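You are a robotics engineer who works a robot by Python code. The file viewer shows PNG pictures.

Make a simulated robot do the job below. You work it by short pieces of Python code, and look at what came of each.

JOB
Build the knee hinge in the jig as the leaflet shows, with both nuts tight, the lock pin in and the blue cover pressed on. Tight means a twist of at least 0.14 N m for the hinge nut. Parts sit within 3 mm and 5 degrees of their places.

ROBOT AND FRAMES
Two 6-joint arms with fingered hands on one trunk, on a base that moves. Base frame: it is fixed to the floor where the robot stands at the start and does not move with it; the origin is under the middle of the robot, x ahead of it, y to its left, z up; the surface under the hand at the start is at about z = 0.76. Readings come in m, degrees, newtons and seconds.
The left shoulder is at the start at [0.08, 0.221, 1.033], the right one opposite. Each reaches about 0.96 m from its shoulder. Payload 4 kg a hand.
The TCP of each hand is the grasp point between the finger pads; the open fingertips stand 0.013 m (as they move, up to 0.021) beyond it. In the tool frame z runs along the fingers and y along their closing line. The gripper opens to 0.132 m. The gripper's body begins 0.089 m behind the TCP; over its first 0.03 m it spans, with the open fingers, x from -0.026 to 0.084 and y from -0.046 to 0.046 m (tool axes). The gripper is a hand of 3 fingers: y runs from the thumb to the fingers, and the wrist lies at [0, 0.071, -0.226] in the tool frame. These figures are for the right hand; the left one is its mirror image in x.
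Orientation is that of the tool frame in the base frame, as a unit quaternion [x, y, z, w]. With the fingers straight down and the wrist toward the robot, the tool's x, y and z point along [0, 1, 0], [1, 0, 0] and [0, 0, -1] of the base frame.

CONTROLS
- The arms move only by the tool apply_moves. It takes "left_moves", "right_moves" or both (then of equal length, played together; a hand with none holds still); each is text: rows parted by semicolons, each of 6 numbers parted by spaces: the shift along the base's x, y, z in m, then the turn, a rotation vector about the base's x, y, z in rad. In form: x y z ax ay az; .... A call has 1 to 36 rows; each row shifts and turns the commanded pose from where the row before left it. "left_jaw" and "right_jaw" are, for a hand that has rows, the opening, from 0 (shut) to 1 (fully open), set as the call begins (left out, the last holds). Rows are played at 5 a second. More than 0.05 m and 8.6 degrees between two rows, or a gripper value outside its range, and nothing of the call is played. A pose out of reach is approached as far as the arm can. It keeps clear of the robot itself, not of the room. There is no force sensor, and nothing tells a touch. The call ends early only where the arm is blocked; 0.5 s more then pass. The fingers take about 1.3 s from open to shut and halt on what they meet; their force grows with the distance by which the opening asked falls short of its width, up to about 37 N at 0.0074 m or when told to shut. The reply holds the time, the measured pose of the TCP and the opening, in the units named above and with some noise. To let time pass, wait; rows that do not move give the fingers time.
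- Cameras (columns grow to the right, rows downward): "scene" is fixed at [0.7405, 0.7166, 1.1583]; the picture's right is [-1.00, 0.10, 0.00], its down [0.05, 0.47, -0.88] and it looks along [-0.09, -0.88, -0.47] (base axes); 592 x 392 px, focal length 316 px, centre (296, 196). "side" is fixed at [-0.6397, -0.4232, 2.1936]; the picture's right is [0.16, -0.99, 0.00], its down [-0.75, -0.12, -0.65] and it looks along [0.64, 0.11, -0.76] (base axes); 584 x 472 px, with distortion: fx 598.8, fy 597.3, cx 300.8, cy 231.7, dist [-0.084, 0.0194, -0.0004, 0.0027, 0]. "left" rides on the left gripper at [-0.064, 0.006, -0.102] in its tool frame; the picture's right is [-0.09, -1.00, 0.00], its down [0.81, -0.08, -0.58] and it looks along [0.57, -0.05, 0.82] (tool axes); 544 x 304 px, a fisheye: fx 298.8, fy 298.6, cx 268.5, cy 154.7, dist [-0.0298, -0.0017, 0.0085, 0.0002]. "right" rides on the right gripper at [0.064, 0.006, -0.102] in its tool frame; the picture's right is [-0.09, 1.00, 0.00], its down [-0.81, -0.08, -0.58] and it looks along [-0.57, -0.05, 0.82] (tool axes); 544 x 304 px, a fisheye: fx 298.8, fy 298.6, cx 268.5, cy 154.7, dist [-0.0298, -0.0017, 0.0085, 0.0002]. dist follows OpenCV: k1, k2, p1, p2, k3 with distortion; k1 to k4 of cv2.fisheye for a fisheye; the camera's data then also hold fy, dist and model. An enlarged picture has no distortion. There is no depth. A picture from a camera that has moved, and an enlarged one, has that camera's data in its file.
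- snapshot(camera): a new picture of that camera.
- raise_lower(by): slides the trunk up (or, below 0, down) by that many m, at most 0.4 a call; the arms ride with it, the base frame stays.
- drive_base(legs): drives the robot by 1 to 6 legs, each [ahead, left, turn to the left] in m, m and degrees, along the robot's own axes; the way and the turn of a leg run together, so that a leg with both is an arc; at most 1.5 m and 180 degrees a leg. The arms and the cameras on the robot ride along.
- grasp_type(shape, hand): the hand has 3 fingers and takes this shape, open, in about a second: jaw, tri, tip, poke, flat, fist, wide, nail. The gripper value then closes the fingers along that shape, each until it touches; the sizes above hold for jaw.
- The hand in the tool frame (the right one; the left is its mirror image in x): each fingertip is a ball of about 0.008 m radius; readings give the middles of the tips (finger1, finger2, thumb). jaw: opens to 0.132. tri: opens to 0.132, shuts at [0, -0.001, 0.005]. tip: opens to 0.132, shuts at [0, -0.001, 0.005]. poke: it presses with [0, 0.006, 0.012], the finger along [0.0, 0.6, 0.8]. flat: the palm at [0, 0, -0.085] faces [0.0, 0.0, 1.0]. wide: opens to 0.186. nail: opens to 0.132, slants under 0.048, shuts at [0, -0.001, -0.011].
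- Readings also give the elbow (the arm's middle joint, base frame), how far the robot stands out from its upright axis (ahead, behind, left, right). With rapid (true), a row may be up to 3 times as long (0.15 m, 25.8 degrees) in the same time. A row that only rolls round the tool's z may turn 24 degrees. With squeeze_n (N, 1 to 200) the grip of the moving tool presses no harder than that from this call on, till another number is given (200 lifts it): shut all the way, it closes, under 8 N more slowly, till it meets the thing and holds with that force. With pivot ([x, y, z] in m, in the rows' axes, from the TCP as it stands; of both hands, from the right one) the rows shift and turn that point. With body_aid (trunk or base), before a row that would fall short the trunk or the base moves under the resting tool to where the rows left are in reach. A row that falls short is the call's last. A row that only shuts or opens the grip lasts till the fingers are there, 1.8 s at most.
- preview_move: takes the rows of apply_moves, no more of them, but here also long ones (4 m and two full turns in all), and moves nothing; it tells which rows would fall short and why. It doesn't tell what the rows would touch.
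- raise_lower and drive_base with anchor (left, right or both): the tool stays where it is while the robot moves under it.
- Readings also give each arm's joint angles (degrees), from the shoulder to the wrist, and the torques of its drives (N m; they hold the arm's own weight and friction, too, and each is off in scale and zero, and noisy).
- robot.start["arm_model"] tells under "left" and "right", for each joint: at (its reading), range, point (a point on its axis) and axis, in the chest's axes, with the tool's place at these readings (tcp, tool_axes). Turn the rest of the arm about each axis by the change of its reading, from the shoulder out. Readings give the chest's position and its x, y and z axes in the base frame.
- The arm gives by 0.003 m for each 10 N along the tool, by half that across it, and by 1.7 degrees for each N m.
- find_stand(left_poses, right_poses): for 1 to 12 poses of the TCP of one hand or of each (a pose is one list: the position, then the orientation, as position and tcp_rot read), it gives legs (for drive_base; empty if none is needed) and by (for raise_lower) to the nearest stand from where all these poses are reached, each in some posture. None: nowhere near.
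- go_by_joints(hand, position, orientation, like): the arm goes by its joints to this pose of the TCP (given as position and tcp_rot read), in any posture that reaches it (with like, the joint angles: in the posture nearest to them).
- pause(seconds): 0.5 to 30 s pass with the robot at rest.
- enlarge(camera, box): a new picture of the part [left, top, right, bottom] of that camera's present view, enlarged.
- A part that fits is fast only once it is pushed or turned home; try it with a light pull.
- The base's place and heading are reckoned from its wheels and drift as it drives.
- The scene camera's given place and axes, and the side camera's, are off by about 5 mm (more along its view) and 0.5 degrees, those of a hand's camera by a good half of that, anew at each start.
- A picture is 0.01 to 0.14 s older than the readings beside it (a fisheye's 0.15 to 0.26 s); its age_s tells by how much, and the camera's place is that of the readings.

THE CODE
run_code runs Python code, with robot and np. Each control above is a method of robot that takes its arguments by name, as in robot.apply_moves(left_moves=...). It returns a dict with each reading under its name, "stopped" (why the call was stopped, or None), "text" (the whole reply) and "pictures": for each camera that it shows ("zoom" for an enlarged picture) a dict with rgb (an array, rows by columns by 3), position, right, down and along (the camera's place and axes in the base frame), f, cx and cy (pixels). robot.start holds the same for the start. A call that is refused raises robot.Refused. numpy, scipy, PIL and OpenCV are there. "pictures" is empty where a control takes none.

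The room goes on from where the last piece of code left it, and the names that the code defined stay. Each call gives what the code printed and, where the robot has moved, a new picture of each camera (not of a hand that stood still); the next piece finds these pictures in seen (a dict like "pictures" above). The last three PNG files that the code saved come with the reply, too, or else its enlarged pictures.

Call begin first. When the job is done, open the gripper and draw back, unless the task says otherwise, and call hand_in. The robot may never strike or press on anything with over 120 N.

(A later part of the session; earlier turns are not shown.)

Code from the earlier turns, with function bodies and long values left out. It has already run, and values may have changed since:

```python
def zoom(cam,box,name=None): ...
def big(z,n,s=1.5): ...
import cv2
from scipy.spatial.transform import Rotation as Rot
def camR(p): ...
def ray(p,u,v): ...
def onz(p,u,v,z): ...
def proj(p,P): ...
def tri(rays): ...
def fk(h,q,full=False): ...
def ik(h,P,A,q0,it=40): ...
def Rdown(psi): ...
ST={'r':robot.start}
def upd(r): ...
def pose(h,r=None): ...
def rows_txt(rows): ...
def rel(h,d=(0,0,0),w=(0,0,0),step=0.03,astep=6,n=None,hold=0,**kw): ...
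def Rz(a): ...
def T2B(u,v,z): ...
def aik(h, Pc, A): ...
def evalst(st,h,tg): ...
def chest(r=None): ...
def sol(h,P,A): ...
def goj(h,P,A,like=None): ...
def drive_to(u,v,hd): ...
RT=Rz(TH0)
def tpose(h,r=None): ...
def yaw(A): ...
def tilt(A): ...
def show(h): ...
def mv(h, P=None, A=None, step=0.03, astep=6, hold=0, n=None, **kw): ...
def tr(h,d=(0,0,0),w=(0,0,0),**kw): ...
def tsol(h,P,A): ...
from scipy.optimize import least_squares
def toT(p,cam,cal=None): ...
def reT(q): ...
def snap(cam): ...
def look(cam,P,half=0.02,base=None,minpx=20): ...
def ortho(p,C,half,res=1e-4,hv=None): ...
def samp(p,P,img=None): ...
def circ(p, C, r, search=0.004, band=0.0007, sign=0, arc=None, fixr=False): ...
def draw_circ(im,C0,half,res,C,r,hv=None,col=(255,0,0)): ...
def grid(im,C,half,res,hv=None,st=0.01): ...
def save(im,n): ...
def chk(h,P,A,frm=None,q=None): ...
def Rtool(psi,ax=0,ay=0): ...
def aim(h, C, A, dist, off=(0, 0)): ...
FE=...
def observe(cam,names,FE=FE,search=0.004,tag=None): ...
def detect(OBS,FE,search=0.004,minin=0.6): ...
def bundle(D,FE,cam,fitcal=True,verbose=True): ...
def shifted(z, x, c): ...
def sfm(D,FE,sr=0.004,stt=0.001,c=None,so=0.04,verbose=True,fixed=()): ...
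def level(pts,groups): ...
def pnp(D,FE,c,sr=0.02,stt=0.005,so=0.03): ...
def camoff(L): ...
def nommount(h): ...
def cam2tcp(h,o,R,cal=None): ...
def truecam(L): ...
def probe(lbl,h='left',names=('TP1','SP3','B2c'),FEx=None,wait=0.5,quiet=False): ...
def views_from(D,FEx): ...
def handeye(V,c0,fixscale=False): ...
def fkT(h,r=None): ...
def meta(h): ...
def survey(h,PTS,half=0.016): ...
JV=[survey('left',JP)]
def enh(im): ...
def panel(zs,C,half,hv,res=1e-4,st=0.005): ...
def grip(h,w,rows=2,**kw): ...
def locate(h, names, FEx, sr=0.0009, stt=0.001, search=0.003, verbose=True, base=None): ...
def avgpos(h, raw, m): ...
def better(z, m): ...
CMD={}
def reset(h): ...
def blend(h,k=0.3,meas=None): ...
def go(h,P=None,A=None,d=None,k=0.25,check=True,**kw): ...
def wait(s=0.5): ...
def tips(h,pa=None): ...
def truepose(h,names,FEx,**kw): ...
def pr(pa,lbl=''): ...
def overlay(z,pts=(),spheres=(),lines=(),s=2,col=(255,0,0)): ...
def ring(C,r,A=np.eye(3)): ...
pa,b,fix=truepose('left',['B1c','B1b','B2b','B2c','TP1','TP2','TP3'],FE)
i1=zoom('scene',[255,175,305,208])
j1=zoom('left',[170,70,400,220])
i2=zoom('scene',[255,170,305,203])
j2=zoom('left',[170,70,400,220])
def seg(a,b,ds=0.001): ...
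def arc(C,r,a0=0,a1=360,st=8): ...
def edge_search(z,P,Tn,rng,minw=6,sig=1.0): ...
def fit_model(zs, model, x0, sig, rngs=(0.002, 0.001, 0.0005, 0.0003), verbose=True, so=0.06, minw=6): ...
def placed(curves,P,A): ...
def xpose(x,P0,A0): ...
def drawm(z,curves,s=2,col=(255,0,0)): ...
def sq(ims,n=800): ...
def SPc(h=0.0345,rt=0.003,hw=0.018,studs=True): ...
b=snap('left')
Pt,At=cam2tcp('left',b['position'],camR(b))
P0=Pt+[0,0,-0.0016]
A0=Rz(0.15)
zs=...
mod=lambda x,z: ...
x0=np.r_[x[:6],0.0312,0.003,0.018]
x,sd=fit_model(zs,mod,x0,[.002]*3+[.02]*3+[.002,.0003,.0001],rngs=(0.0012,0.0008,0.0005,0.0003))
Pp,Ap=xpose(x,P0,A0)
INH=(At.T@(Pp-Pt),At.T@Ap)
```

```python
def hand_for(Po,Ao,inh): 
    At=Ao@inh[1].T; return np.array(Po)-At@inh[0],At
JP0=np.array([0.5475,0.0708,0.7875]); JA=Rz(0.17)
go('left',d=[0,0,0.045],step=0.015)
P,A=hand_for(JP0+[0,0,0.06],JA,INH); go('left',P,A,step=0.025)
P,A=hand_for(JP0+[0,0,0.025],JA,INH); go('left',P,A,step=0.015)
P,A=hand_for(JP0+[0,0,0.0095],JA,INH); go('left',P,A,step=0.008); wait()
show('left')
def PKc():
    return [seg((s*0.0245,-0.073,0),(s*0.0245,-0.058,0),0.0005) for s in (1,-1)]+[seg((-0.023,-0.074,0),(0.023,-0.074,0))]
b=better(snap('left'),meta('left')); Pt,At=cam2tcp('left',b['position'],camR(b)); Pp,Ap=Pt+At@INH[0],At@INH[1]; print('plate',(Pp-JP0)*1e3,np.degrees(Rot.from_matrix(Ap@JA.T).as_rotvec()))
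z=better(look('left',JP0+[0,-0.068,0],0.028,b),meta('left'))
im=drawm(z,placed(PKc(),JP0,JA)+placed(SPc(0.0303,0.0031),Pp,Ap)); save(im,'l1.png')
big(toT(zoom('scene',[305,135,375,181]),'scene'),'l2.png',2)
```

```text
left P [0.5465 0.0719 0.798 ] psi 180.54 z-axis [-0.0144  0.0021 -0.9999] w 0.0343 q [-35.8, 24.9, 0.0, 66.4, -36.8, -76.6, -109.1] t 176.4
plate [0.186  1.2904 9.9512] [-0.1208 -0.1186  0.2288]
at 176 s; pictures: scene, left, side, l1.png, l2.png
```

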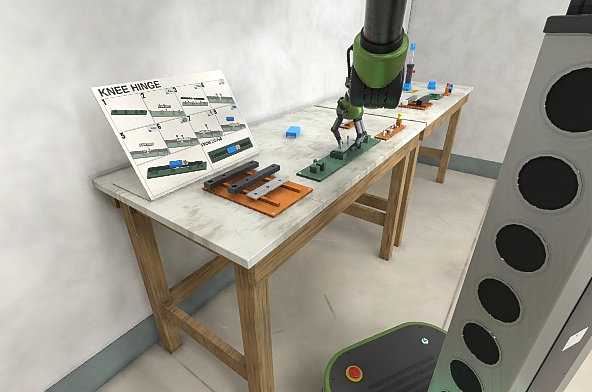

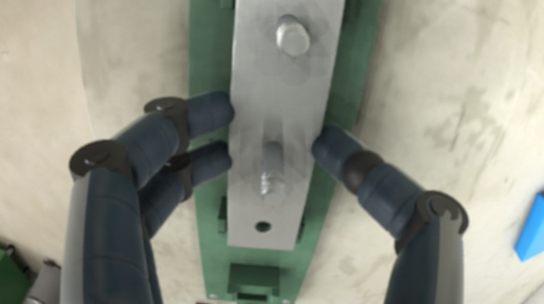

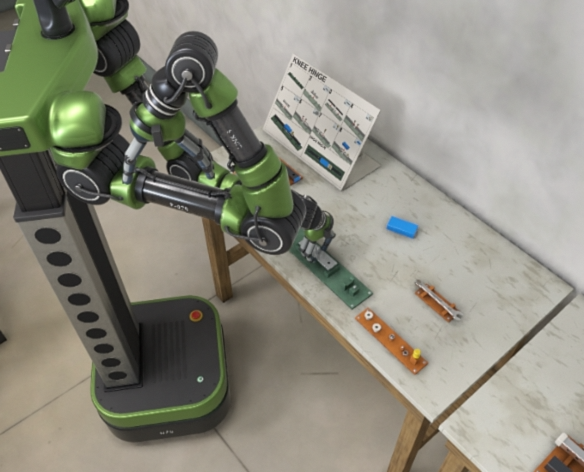

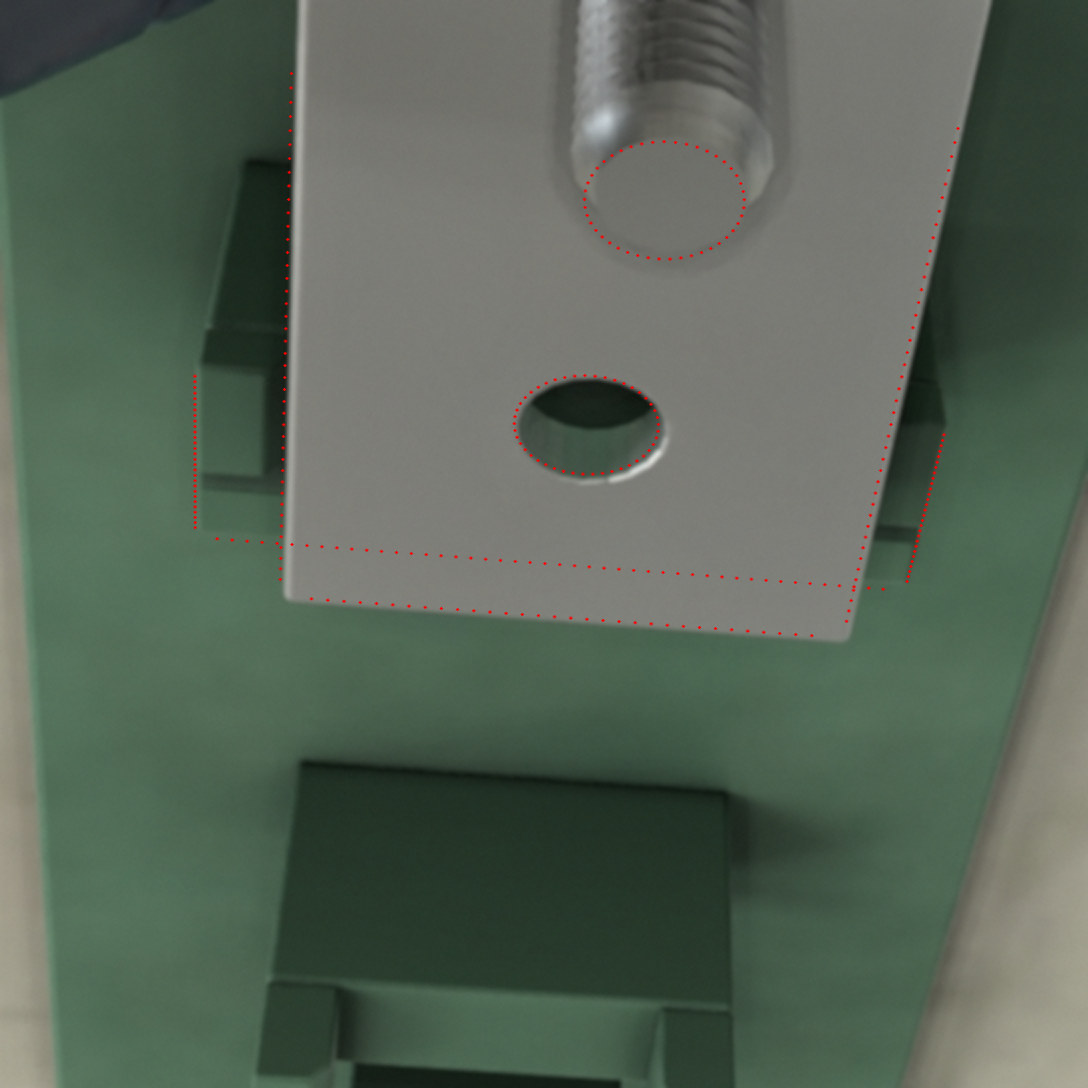

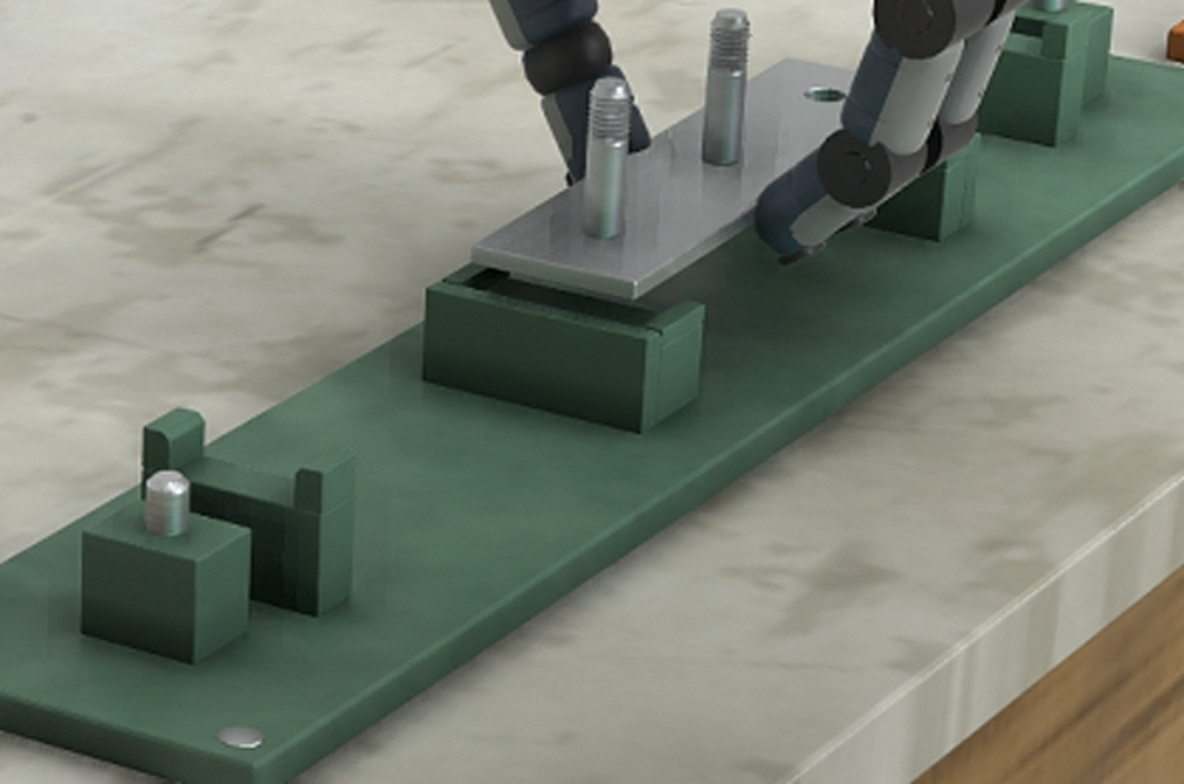

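```python
def objpose(h,inh,b=None):
    b=b or better(snap(h),meta(h)); Pt,At=cam2tcp(h,b['position'],camR(b)); return Pt+At@inh[0],At@inh[1],b
def report(h,inh,P0,A0,lbl='obj'):
    Pp,Ap,b=objpose(h,inh); print(lbl,((Pp-P0)*1e3).round(2),np.degrees(Rot.from_matrix(Ap@A0.T).as_rotvec()).round(2)); return Pp,Ap,b
go('left',d=[0,-0.0008,-0.005],k=0,step=0.002); wait(); report('left',INH,JP0,JA)
go('left',d=[0,0,-0.003],k=0,step=0.001); wait(); report('left',INH,JP0,JA)
go('left',d=[0,0,-0.0015],k=0,step=0.001); wait(); Pp,Ap,b=report('left',INH,JP0,JA)
z=better(look('left',JP0+[0,-0.068,0],0.028,b),meta('left'))
im=drawm(z,placed(PKc(),JP0,JA)+placed(SPc(0.0303,0.0031),Pp,Ap)); save(im,'l1.png')
big(toT(zoom('scene',[315,135,375,175]),'scene'),'l2.png',2)
```

```text
obj [ 0.29 -0.02  5.15] [-0.12 -0.11  0.27]
obj [0.61 0.1  2.32] [-0.15 -0.12  0.23]
obj [-0.08 -0.12  0.44] [-0.1  -0.11  0.25]
at 181 s; pictures: scene, left, side, l1.png, l2.png
```

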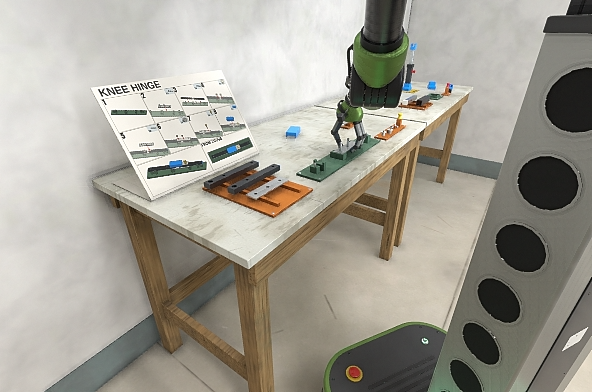

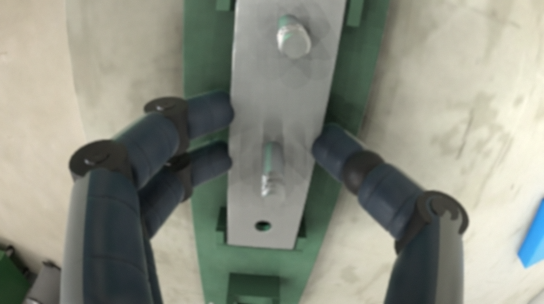

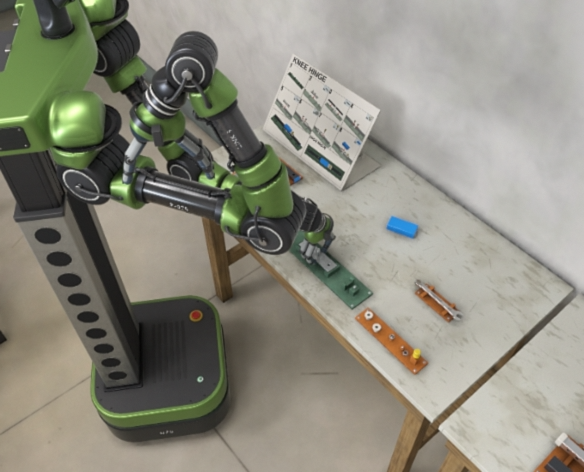

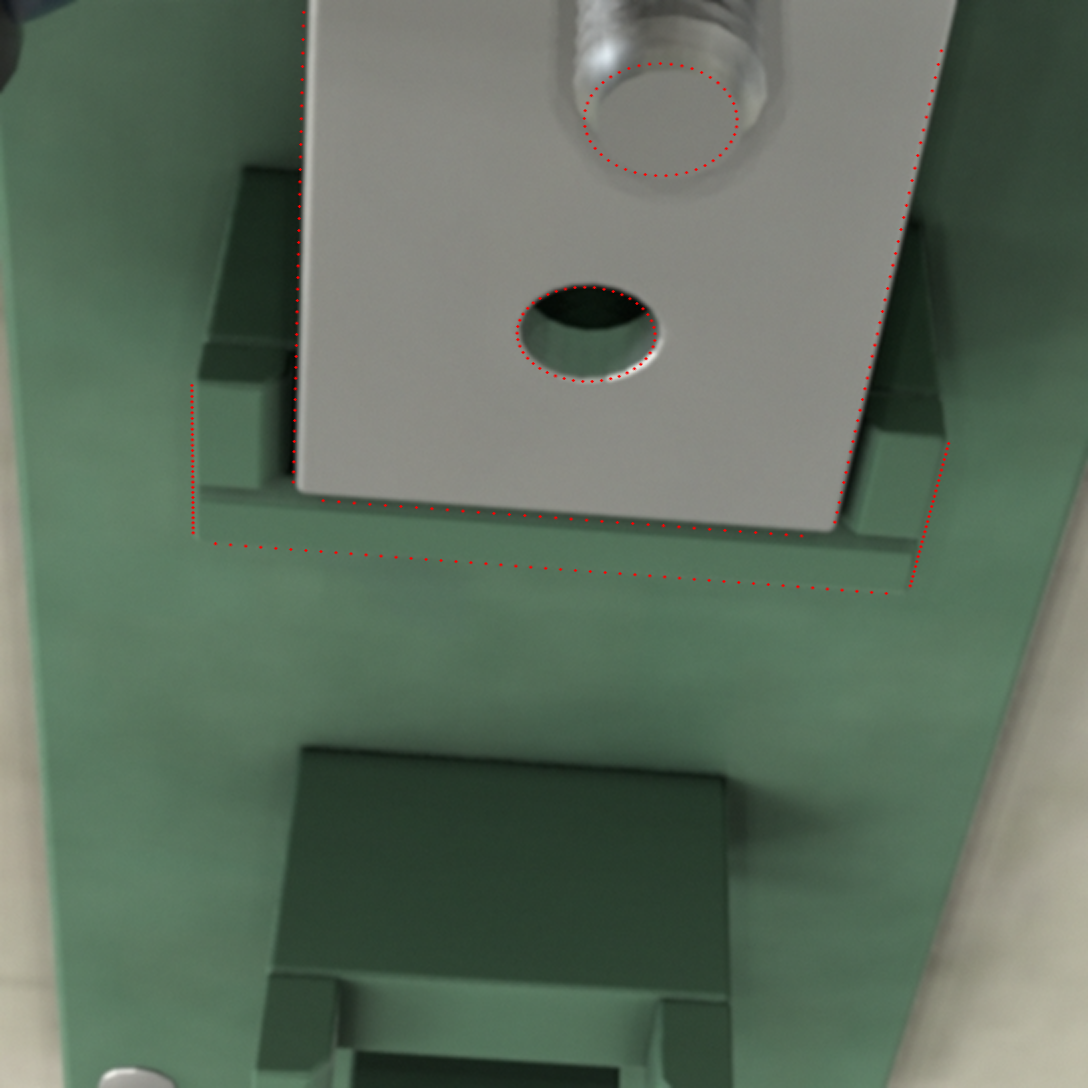

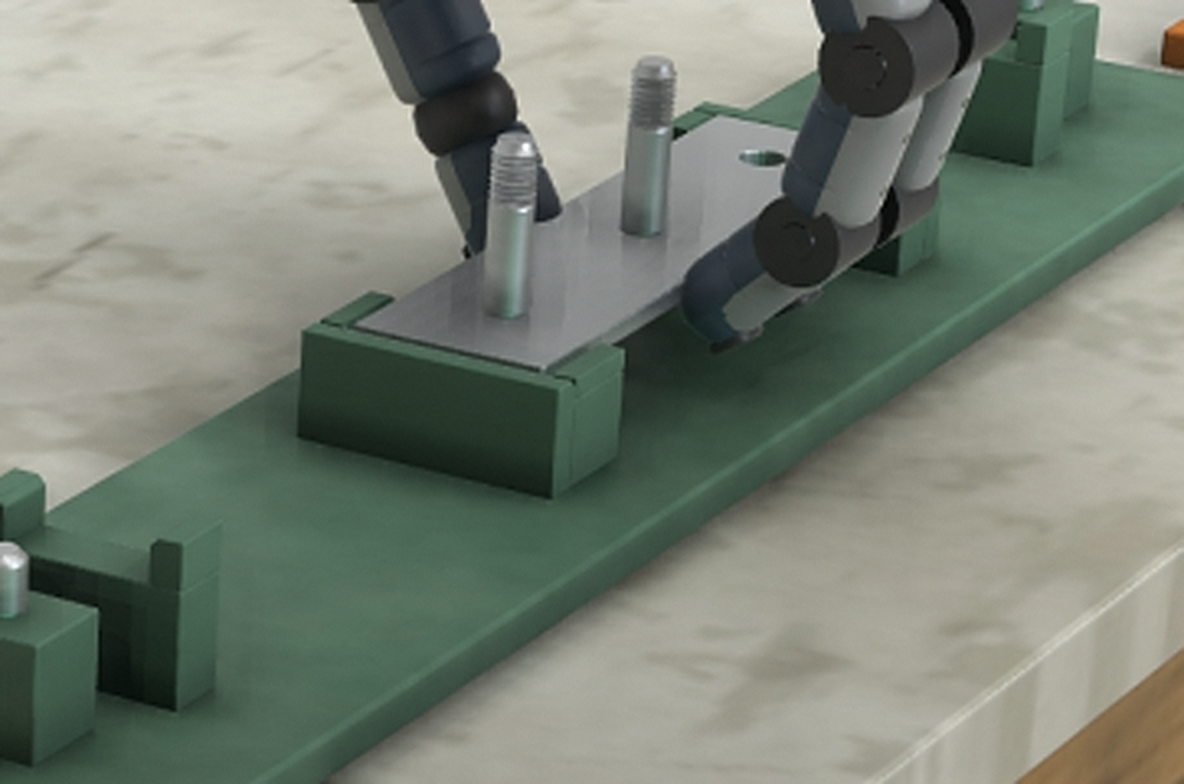

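```python
go('left',d=[0,0,-0.0006],k=0)
grip('left',0.055,rows=4); wait()
i1=zoom('scene',[315,135,375,175])
go('left',d=[0,0,0.06],step=0.02); grip('left',0.132)
J=lambda x,y,z:JP0+JA@np.array([x,y,z])
JF={'st1':(J(0,0.0477,0.0303),0.003,0),'st2':(J(0,-0.0025,0.0303),0.003,0),'hole':(J(0,-0.0497,0),0.0043,1),
'pinL':(np.array([0.5475,0.2773,0.7965]),0.0018,0),'pinR':(np.array([0.548,-0.0906,0.7965]),0.0018,0),
'sLn':(np.array([0.5135,0.3058,0.7675]),0.0039,-1),'sLf':(np.array([0.5815,0.3058,0.7675]),0.0039,-1),'sRn':(np.array([0.5141,-0.1198,0.7675]),0.0039,-1),'sRf':(np.array([0.5825,-0.1198,0.7675]),0.0039,-1)}
JV2=[]
for C,psi,ay,dist in [([0.547,0.03,0.78],180,0,0.235),([0.547,-0.03,0.78],180,-8,0.225),([0.547,0.06,0.78],180,-22,0.23),([0.547,0.10,0.78],205,0,0.24),([0.547,0.2,0.78],210,0,0.24),([0.547,0.2,0.78],182,-15,0.27),([0.547,0.19,0.78],180,0,0.24)]:
    A=Rtool(psi,0,ay); P=aim('left',C,A,dist); c=chk('left',P,A); print(P,c)
    if c[0]<2: continue
    go('left',P,A); wait()
    JV2.append(survey('left',{k:v[0] for k,v in JF.items()},0.008)); print(list(JV2[-1]['z']))
rows=[]
for k in ('st1','st2','pinL','pinR'):
    row=[enh(ortho(better(v['z'][k],v['meta']),JF[k][0],0.008,0.8e-4)) for v in JV2 if k in v['z']][:7]
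    row+= [np.zeros_like(row[0])]*(7-len(row)); rows.append(np.hstack(row))
save(np.vstack(rows),'l1.png'); big(i1,'l2.png',1.5)
```

```text
[0.5403 0.1007 0.8702] (np.float64(27.9), array([ -35.3,   20.3,    0. ,   85.1,  -35.9,  -87.1, -118.3]), np.float64(1.042))
['st1', 'st2', 'hole', 'pinR', 'sRn', 'sRf']
[0.5409 0.0229 0.8703] (np.float64(27.8), array([ -39.5,   38.7,    0. ,   54.5,  -39.9,  -85.5, -112.5]), np.float64(1.07))
['st2', 'hole', 'pinR', 'sRn', 'sRf']
[0.5406 0.0906 0.8853] (np.float64(18.4), array([ -39. ,   35.6,    0. ,   60.1,  -44.9,  -96.6, -123.7]), np.float64(1.098))
['st1', 'st2', 'hole']
[0.5096 0.1637 0.8743] (np.float64(9.7), array([ -36.4,   14.4,    0. ,   94.2,  -41.7, -105.3, -100.9]), np.float64(1.027))
['st1', 'st2', 'hole', 'pinR', 'sRn', 'sRf']
[0.5042 0.2602 0.8743] (np.float64(7.4), array([ -31.3,    1.9,    0. ,  109.9,  -42.3, -107.6, -103.2]), np.float64(1.008))
['st1', 'st2', 'hole', 'pinL', 'pinR', 'sLn', 'sLf', 'sRn', 'sRf']
[0.5364 0.2565 0.9183] (np.float64(8.7), array([ -30.2,    9.1,    0. ,  107.4,  -42.7, -102.9, -138. ]), np.float64(1.01))
['st1', 'st2', 'hole', 'pinL', 'sLn', 'sLf']
[0.54   0.2635 0.8743] (np.float64(19.2), array([ -24.8,   -0.9,    0. ,  113.1,  -31.9,  -87.2, -130.4]), np.float64(1.006))
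['st1', 'st2', 'hole', 'pinL', 'sLn', 'sLf']
at 198 s; pictures: scene, left, side, l1.png, l2.png
```

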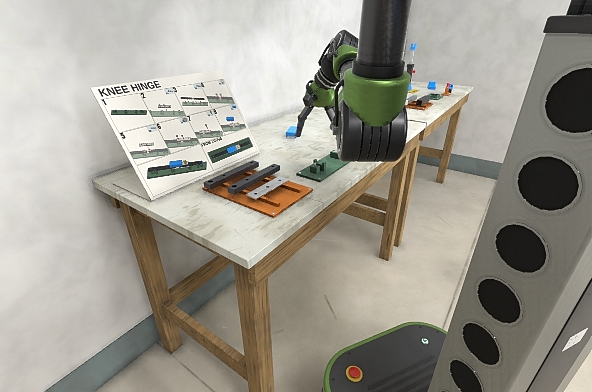

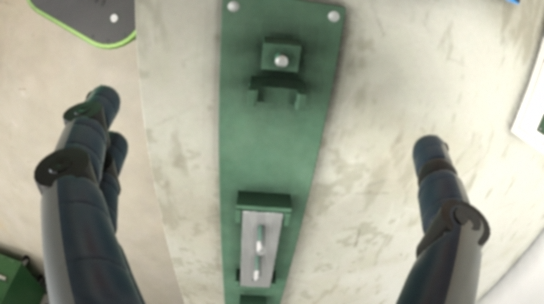

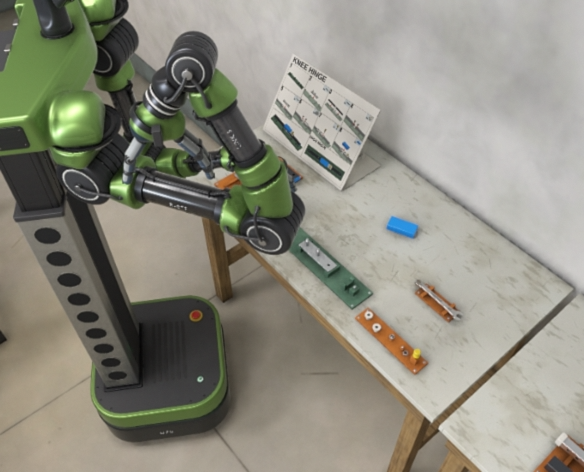

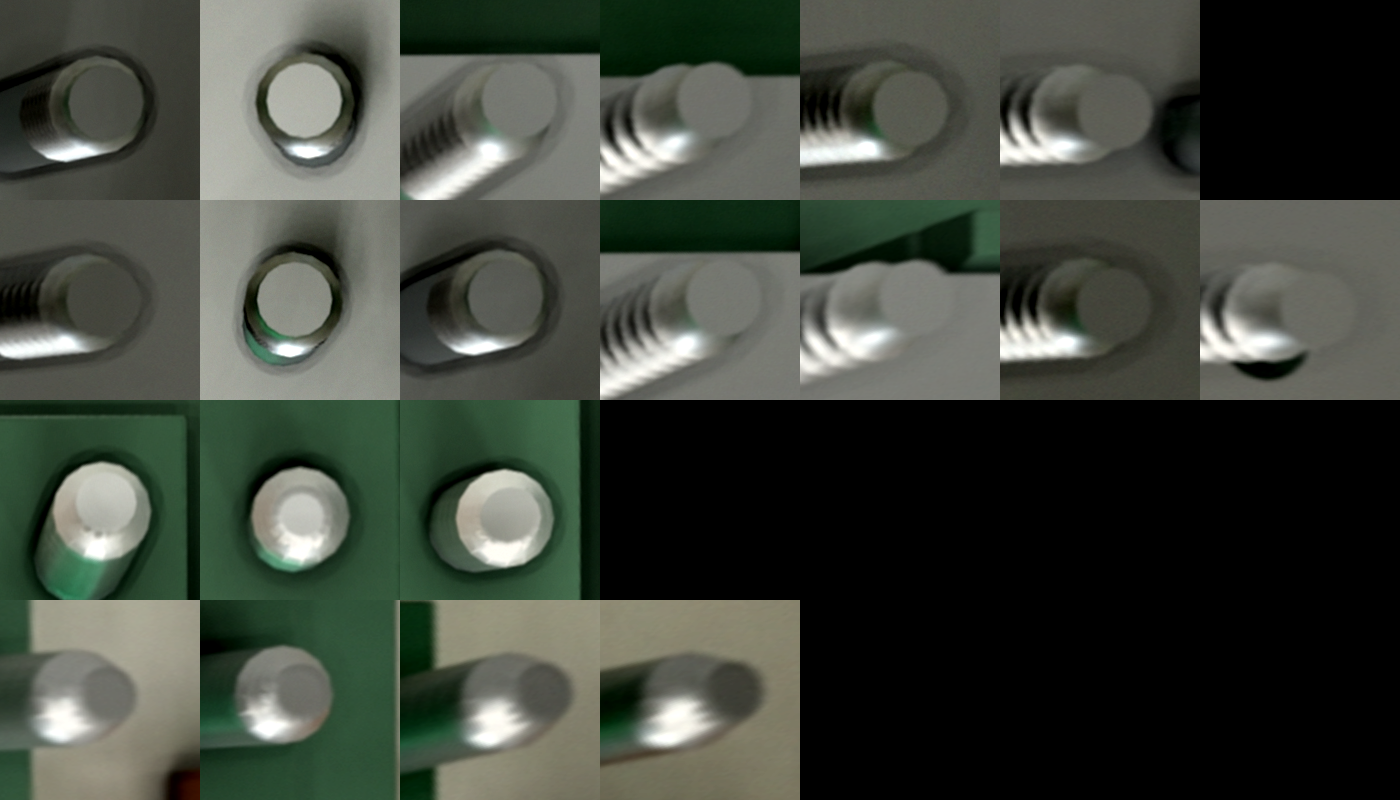

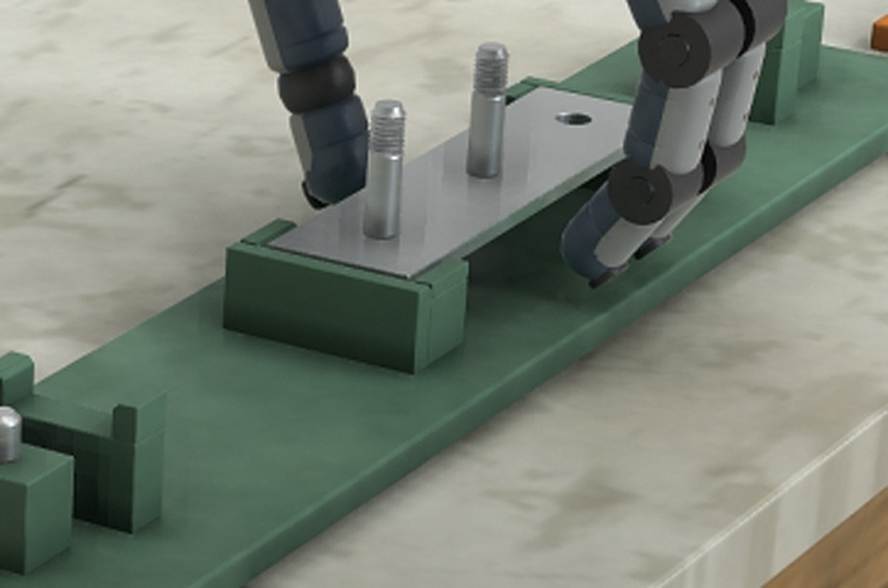

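```python
def baked(z,m):
    raw=dict(z['raw']); raw['position']=RT@avgpos(z['cam'],z['raw'],m['tp']); return toT(raw,z['cam'])
JF['pinL']=(np.array([0.5467,0.2768,0.7970]),0.0022,0); JF['pinR']=(np.array([0.5485,-0.091,0.797]),0.0021,0)
for k in('st1','st2'): JF[k]=(JF[k][0]+[0,-0.0003,0.0005],0.003,0)
ob=[(k,baked(z,v['meta']),100+i) for i,v in enumerate(JV2) for k,z in v['z'].items()]+[(k,baked(z,v['meta']),i) for i,v in enumerate(JV) for k,z in v['z'].items() if k in JF]
def detect(OBS,FE,search=0.004,minin=0.6,band=0.0005):
    out=[]
    for n,z,tag in OBS:
        z=reT(z); C,r=FE[n][:2]; sg=FE[n][2] if len(FE[n])>2 else 1
        c=circ(z,C,r,search=search,sign=sg,band=band,fixr=(sg==0))
        if c is None or c[3]<minin or abs(c[1]-r)>0.0006: continue
        out.append((n,z,proj(z,c[0])[0],c[1],tag))
    return out
DJ=detect(ob,JF,search=0.0013,minin=0.5); print(len(ob),len(DJ),{k:sum(d[0]==k for d in DJ) for k in JF})
pts,X=sfm(DJ,JF,sr=0.0009,stt=0.0004,so=0.06)
for n in pts: print(n,pts[n]*1e3,np.median([d[3] for d in DJ if d[0]==n])*2e3)
```

```text
59 43 {'st1': 6, 'st2': 6, 'hole': 6, 'pinL': 1, 'pinR': 2, 'sLn': 6, 'sLf': 6, 'sRn': 5, 'sRf': 5}
rms mm 0.029663970041168858 median 0.025077617334490567
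   0 2 rot deg [-0.01  0.02  0.03] t mm [-0.94 -0.47 -0.06]
   100 6 rot deg [-0.02 -0.02  0.04] t mm [-0.27  0.22  0.84]
   101 4 rot deg [-0.02  0.02 -0.05] t mm [-0.2  -0.51  0.25]
   102 3 rot deg [ 0.    0.02 -0.06] t mm [-0.31  0.12 -0.14]
   103 5 rot deg [-0.01 -0.03  0.04] t mm [ 0.19  0.45 -0.53]
   104 5 rot deg [-0.05 -0.    0.01] t mm [ 0.06 -0.18 -0.16]
   105 6 rot deg [ 0.05 -0.01 -0.01] t mm [ 0.39 -0.36 -0.28]
   106 3 rot deg [ 0.   -0.01  0.02] t mm [0.61 0.14 0.17]
   3 2 rot deg [0.01 0.02 0.01] t mm [-0.01 -0.19 -0.26]
   4 2 rot deg [ 0.03 -0.02 -0.01] t mm [0.31 0.44 0.42]
   5 2 rot deg [ 0.   -0.   -0.03] t mm [-0.15  0.14  0.03]
   6 3 rot deg [0.01 0.01 0.02] t mm [ 0.14  0.14 -0.07]
hole [547.5818  21.0936 788.0459] 8.557548902028408
pinL [546.117  276.7491 796.9605] 4.4
pinR [548.4363 -90.5671 797.7695] 4.2
sLf [580.6707 306.2198 768.0189] 7.860777899825207
sLn [512.3894 305.9019 767.9577] 7.812182407447395
sRf [ 582.296  -119.2315  768.0777] 7.913581577701159
sRn [ 514.0666 -119.3658  768.1725] 7.861708210867683
st1 [546.9752 118.2394 818.5613] 6.0
st2 [547.2942  68.2216 818.6593] 6.0
at 198 s; pictures: none, as the robot has not moved
```

```python
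JA=Rz(0.222); JC=np.array([0.54735,0.09338,0.78805]); JP0=JC+JA@[0,-0.0226,0]
JJ=lambda x,y,z:JC+JA@np.array([x,y,z])
for n in pts: JF[n]=(pts[n],)+tuple(JF[n][1:])
JF['pinL']=(JJ(0,0.1832,0.0095),0.0021,0); JF['pinR']=(JJ(0,-0.1832,0.0095),0.0021,0)
c0=np.mean([FE[n][0] for n in FE],0)
for n in FE: FE[n]=(c0+0.9968*(FE[n][0]-c0),FE[n][1]*0.9968)
FE.pop('SP3')
def barpose(a,c):
    d=(a-c); ang=np.degrees(np.arctan2(-d[0],d[1])); A=Rz(ang); return a-A@[0,0.079,0],A   # origin midway between the outer holes, on top
B1=barpose(FE['B1a'][0],FE['B1c'][0]); print(B1[0],yaw(B1[1])-90,np.linalg.norm(FE['B1a'][0]-FE['B1c'][0]))
go('left',[0.60,0.44,0.89],Rdown(182))
A=Rtool(182,0,-20); P=aim('left',[0.64,0.44,0.79],A,0.235); print(P,chk('left',P,A)); go('left',P,A); wait()
b,fix=locate('left',['B1a','B1b','B1c','B2a','B2b','B2c'],FE)
zs=[fix(look('left',FE[k][0],0.02,b)) for k in ('B1a','B1c')]; print(zs[0]['position'])
save(np.hstack([grid(enh(ortho(z,FE[k][0],0.025,0.7e-4,0.025)),FE[k][0],0.025,0.7e-4,0.025,0.005) for z,k in zip(zs,('B1a','B1c'))]),'l1.png'); print(FE['B1a'],FE['B1c'])
```

```text
[0.636  0.4395 0.7937] 0.8571536480281452 0.1581995132015652
[0.6321 0.4753 0.899 ] (np.float64(9.5), array([   1.3,   -3.1,    0. ,  117.5,  -33.9,  -85.4, -162.5]), np.float64(1.003))
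loc ['B1a', 'B1b', 'B1c', 'B2a', 'B2b', 'B2c'] rot [ 0.03 -0.04  0.01] t [-0.44 -0.84 -0.99] res [0.02 0.   0.02 0.   0.02 0.01]
[0.6256 0.5025 1.0149]
(array([0.6348, 0.5185, 0.7937]), np.float64(0.006734345483358718)) (array([0.6371, 0.3603, 0.7937]), np.float64(0.0042893302026215515))
at 202 s; pictures: scene, left, side, l1.png
```

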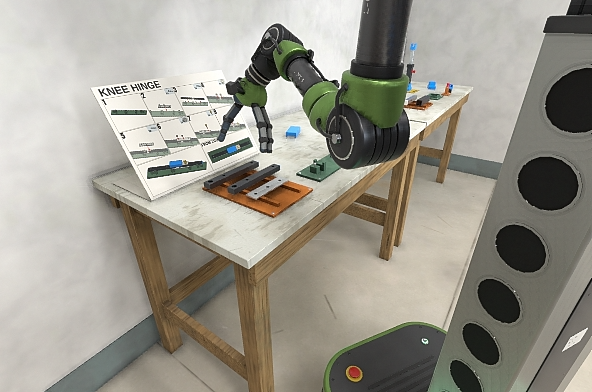

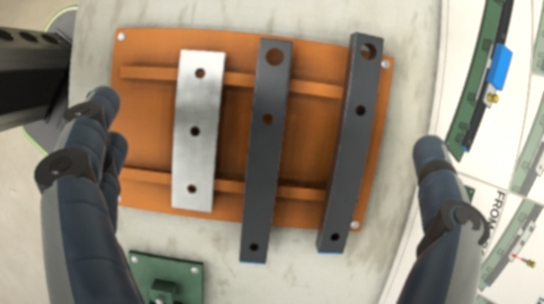

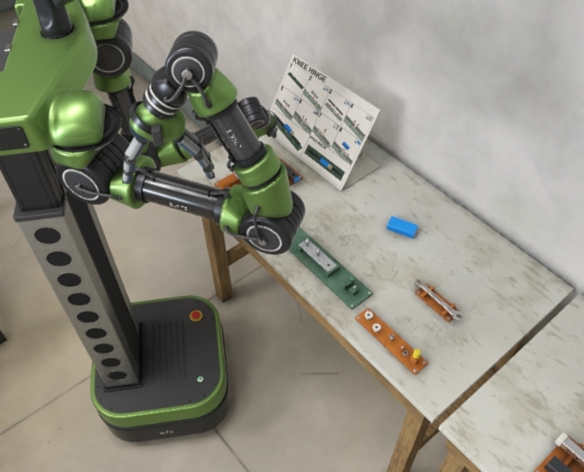

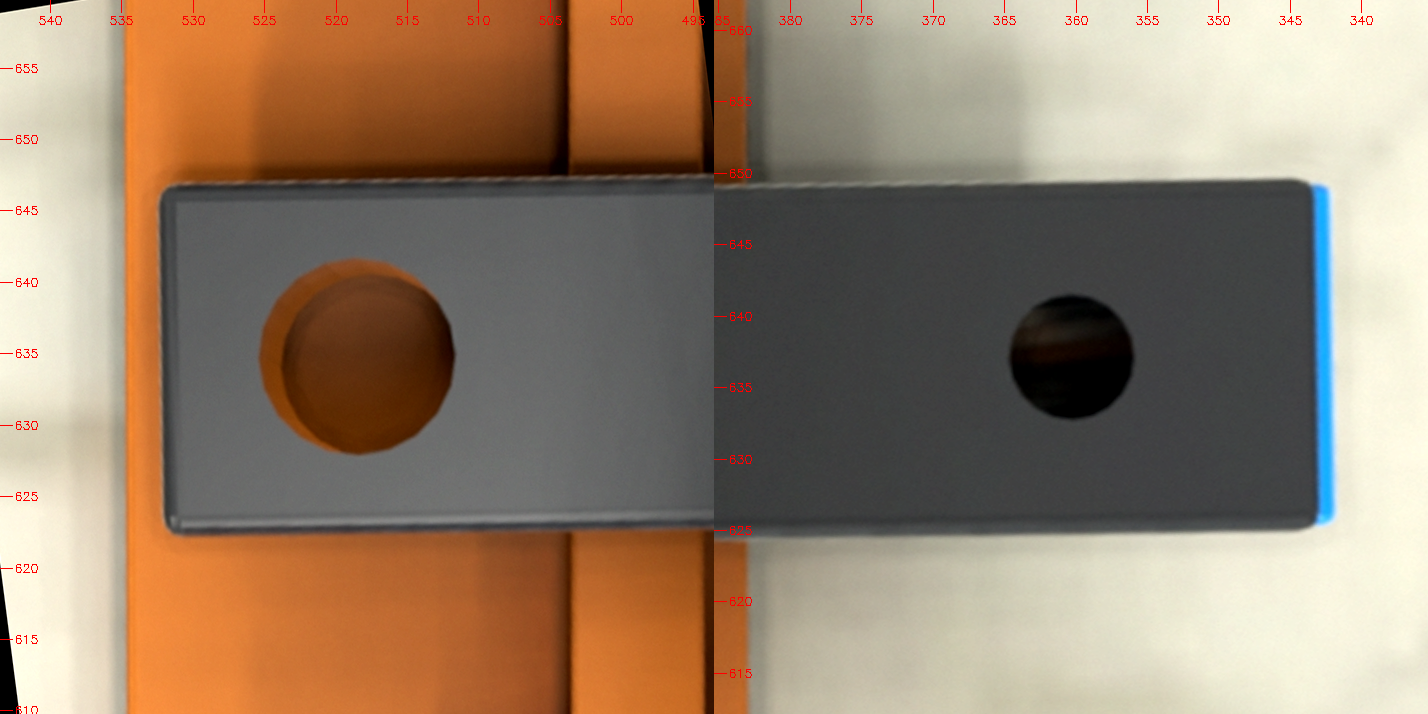

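```python
Pg=B1[0]+B1[1]@[-0.0004,-0.005,0.0]; Ag=B1[1]@Rdown(180)
grip('left',0.036)
go('left',Pg+[0,0,0.04],Ag); go('left',Pg+[0,0,0.012],step=0.012); wait()
pa,b,fix=truepose('left',['B1a','B1b','B1c','B2b','B2c'],FE); pr(pa,'true'); pr(CMD['left'],'cmd'); blend('left',0.6,pa)
go('left',Pg,Ag,k=0,step=0.004); wait()
pa,b,fix=truepose('left',['B1a','B1b','B1c','B2b','B2c'],FE); pr(pa,'true'); print(Pg)
grip('left',0,rows=4,squeeze_n=25); wait(); print(ST['r']['left_width'],ST['r']['left_fingertips'])
go('left',d=[0,0,0.008],k=0,step=0.004); go('left',d=[0,0,0.03],k=0,step=0.01); wait()
def BARc():
    return [seg((s*0.0123,-0.094,-0.0006),(s*0.0123,-0.032,-0.0006)) for s in(1,-1)]+[seg((s*0.0123,0.018,-0.0006),(s*0.0123,0.06,-0.0006)) for s in (1,-1)]+[arc((0,0.03205,0),0.00428,st=5),arc((0,-0.0791,0),0.00428,st=5)]
def inhand(h,curves,inh0,spots,sig=(.002,.002,.002,.02,.02,.02),rngs=(0.003,0.002,0.001,0.0005,0.0003),name='l1.png'):
    b=snap(h); Pt,At=cam2tcp(h,b['position'],camR(b)); P0,A0=Pt+At@inh0[0],At@inh0[1]
    zs=[look(h,P0+A0@np.array(d),hf,b) for d,hf in spots]; zs=[z for z in zs if z]
    x,sd=fit_model(zs,lambda x,z:placed(curves,*xpose(x,P0,A0)),np.zeros(6),sig,rngs)
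    print('inhand change',(x[:3]*1e3).round(2),np.degrees(x[3:6]).round(2),'sd',(sd[:3]*1e3).round(2),np.degrees(sd[3:6]).round(2))
    Pp,Ap=xpose(x,P0,A0)
    if name: save(sq([drawm(z,placed(curves,Pp,Ap)) for z in zs],700),name)
    return (At.T@(Pp-Pt),At.T@Ap)
INH=(Ag.T@(B1[0]-Pg),Ag.T@B1[1]); BSP=[((0,-0.075,0),0.018),((0,0.035,0),0.016)]
INH=inhand('left',BARc(),INH,BSP); print(INH[0]*1e3,np.degrees(Rot.from_matrix(Rdown(180)@INH[1]).as_rotvec()))
```

```text
loc ['B1b', 'B1c', 'B2b', 'B2c'] rot [ 0.04 -0.03 -0.  ] t [-0.49 -1.59  0.25] res [0.02 0.01 0.02 0.01]
true [637.43 434.53 804.78] psi 180.96 tilt(u,v) deg [ 0.06 -0.11]
cmd [635.75 434.85 805.48] psi 180.86 tilt(u,v) deg [ 0.01 -0.04]
loc ['B1b', 'B1c', 'B2b', 'B2c'] rot [ 0.01  0.01 -0.  ] t [-1.6  -0.79 -0.2 ] res [0.03 0.02 0.03 0.01]
true [635.71 434.67 793.69] psi 180.97 tilt(u,v) deg [ 0.09 -0.07]
[0.6356 0.4345 0.7937]
0.0223 [[-0.0118, 0.0185, 0.0053], [0.0119, 0.0192, 0.0051], [-0.0002, -0.0166, 0.0032]]
edges 310 median err mm 0.027 inl 0.90
inhand change [-1.46 -0.25  0.79] [-0.06 -1.98 -0.11] sd [0.03 0.06 0.14] [0.08 0.6  0.02]
[-4.7753  1.0651 -0.7886] [-0.0952 -1.9746 -0.117 ]
at 213 s; pictures: scene, left, side, l1.png
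```

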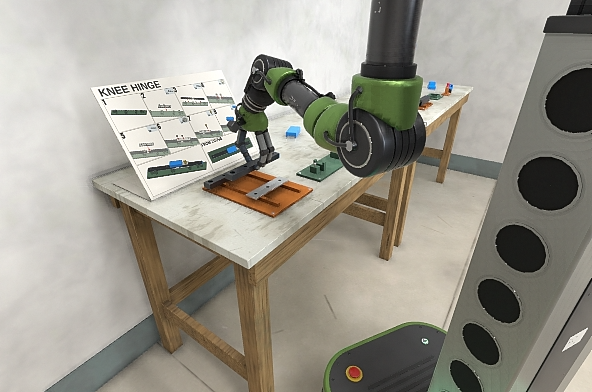

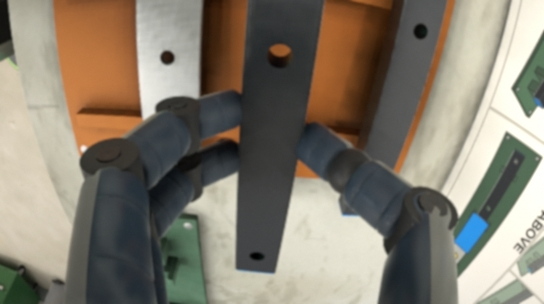

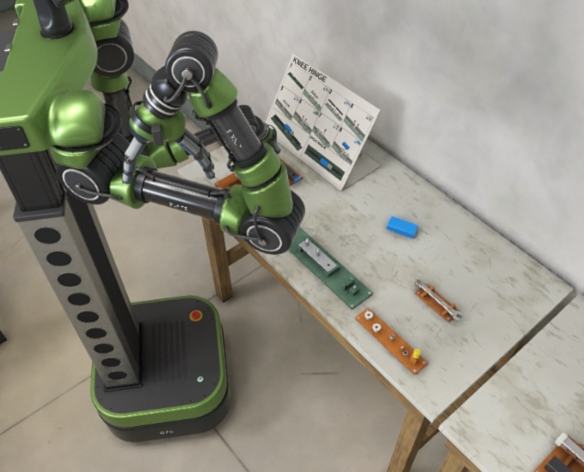

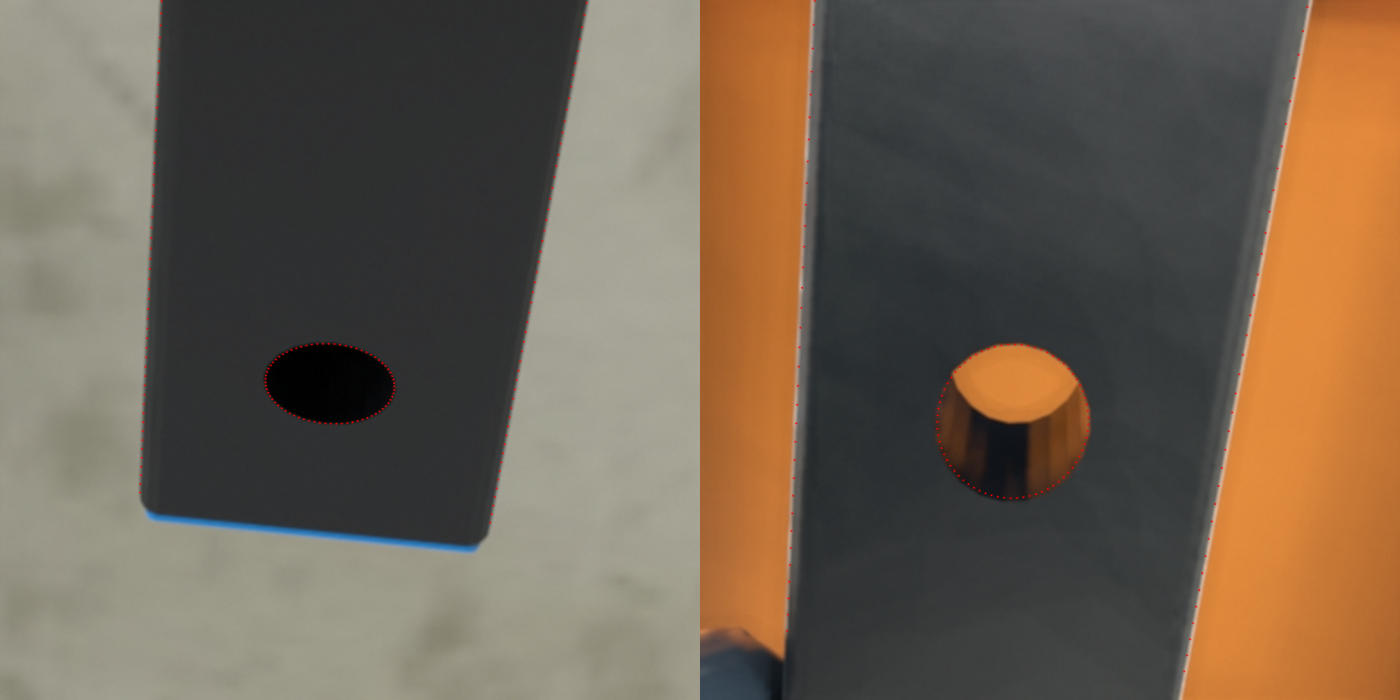

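```python
def BARc():
    return [seg((s*0.0123,-0.094,-0.0006),(s*0.0123,-0.032,-0.0006)) for s in(1,-1)]+[seg((s*0.0123,0.018,-0.0006),(s*0.0123,0.06,-0.0006)) for s in (1,-1)]+[arc((0,0.03205,0),0.00428,st=5),arc((0,-0.0791,0),0.00428,st=5),arc((0,0.03205,-0.016),0.00428,228,315,st=3)]
INH=inhand('left',BARc(),INH,BSP,rngs=(0.001,0.0005,0.0003)); print(INH[0]*1e3,np.degrees(Rot.from_matrix(Rdown(180)@INH[1]).as_rotvec()))
BR=JJ(0,-0.1042,0.016)
go('left',d=[0,0,0.035],step=0.015)
P,A=hand_for(BR+[0,0,0.06],JA,INH); print(chk('left',P,A)); go('left',P,A,step=0.025)
P,A=hand_for(BR+[0,0,0.036],JA,INH); go('left',P,A,step=0.01); wait(); show('left')
Pp,Ap,b=report('left',INH,BR,JA)
b,fix=locate('left',['sRn','sRf'],JF,stt=0.0006,search=0.002); report2=objpose('left',INH,fix(b)); print((report2[0]-BR)*1e3)
big(toT(zoom('scene',[325,122,385,162]),'scene'),'l2.png',2)
```

```text
edges 338 median err mm 0.036 inl 0.90
inhand change [ 0.01 -0.21  0.  ] [ 0.09 -0.98  0.03] sd [0.02 0.05 0.12] [0.07 0.3  0.02]
[-4.5651  1.0583 -0.7892] [-0.0247 -2.9541 -0.0904]
(np.float64(20.7), array([ -38.1,   41.8,    0. ,   48.7,  -35. ,  -77.9, -107.5]), np.float64(1.004))
left P [ 0.5476 -0.0162  0.839 ] psi 180.08 z-axis [-0.0483  0.     -0.9988] w 0.0217 q [-38.2, 41.7, 0.0, 45.3, -35.6, -74.8, -105.3] t 221.1
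obj [-0.14  0.14 35.84] [-0.09  0.01 -0.11]
loc ['sRn', 'sRf'] rot [-0.02 -0.   -0.04] t [-1.02 -1.44 -0.17] res [0.01 0.01]
[-0.1935 -0.391  35.7338]
at 221 s; pictures: scene, left, side, l1.png, l2.png
```

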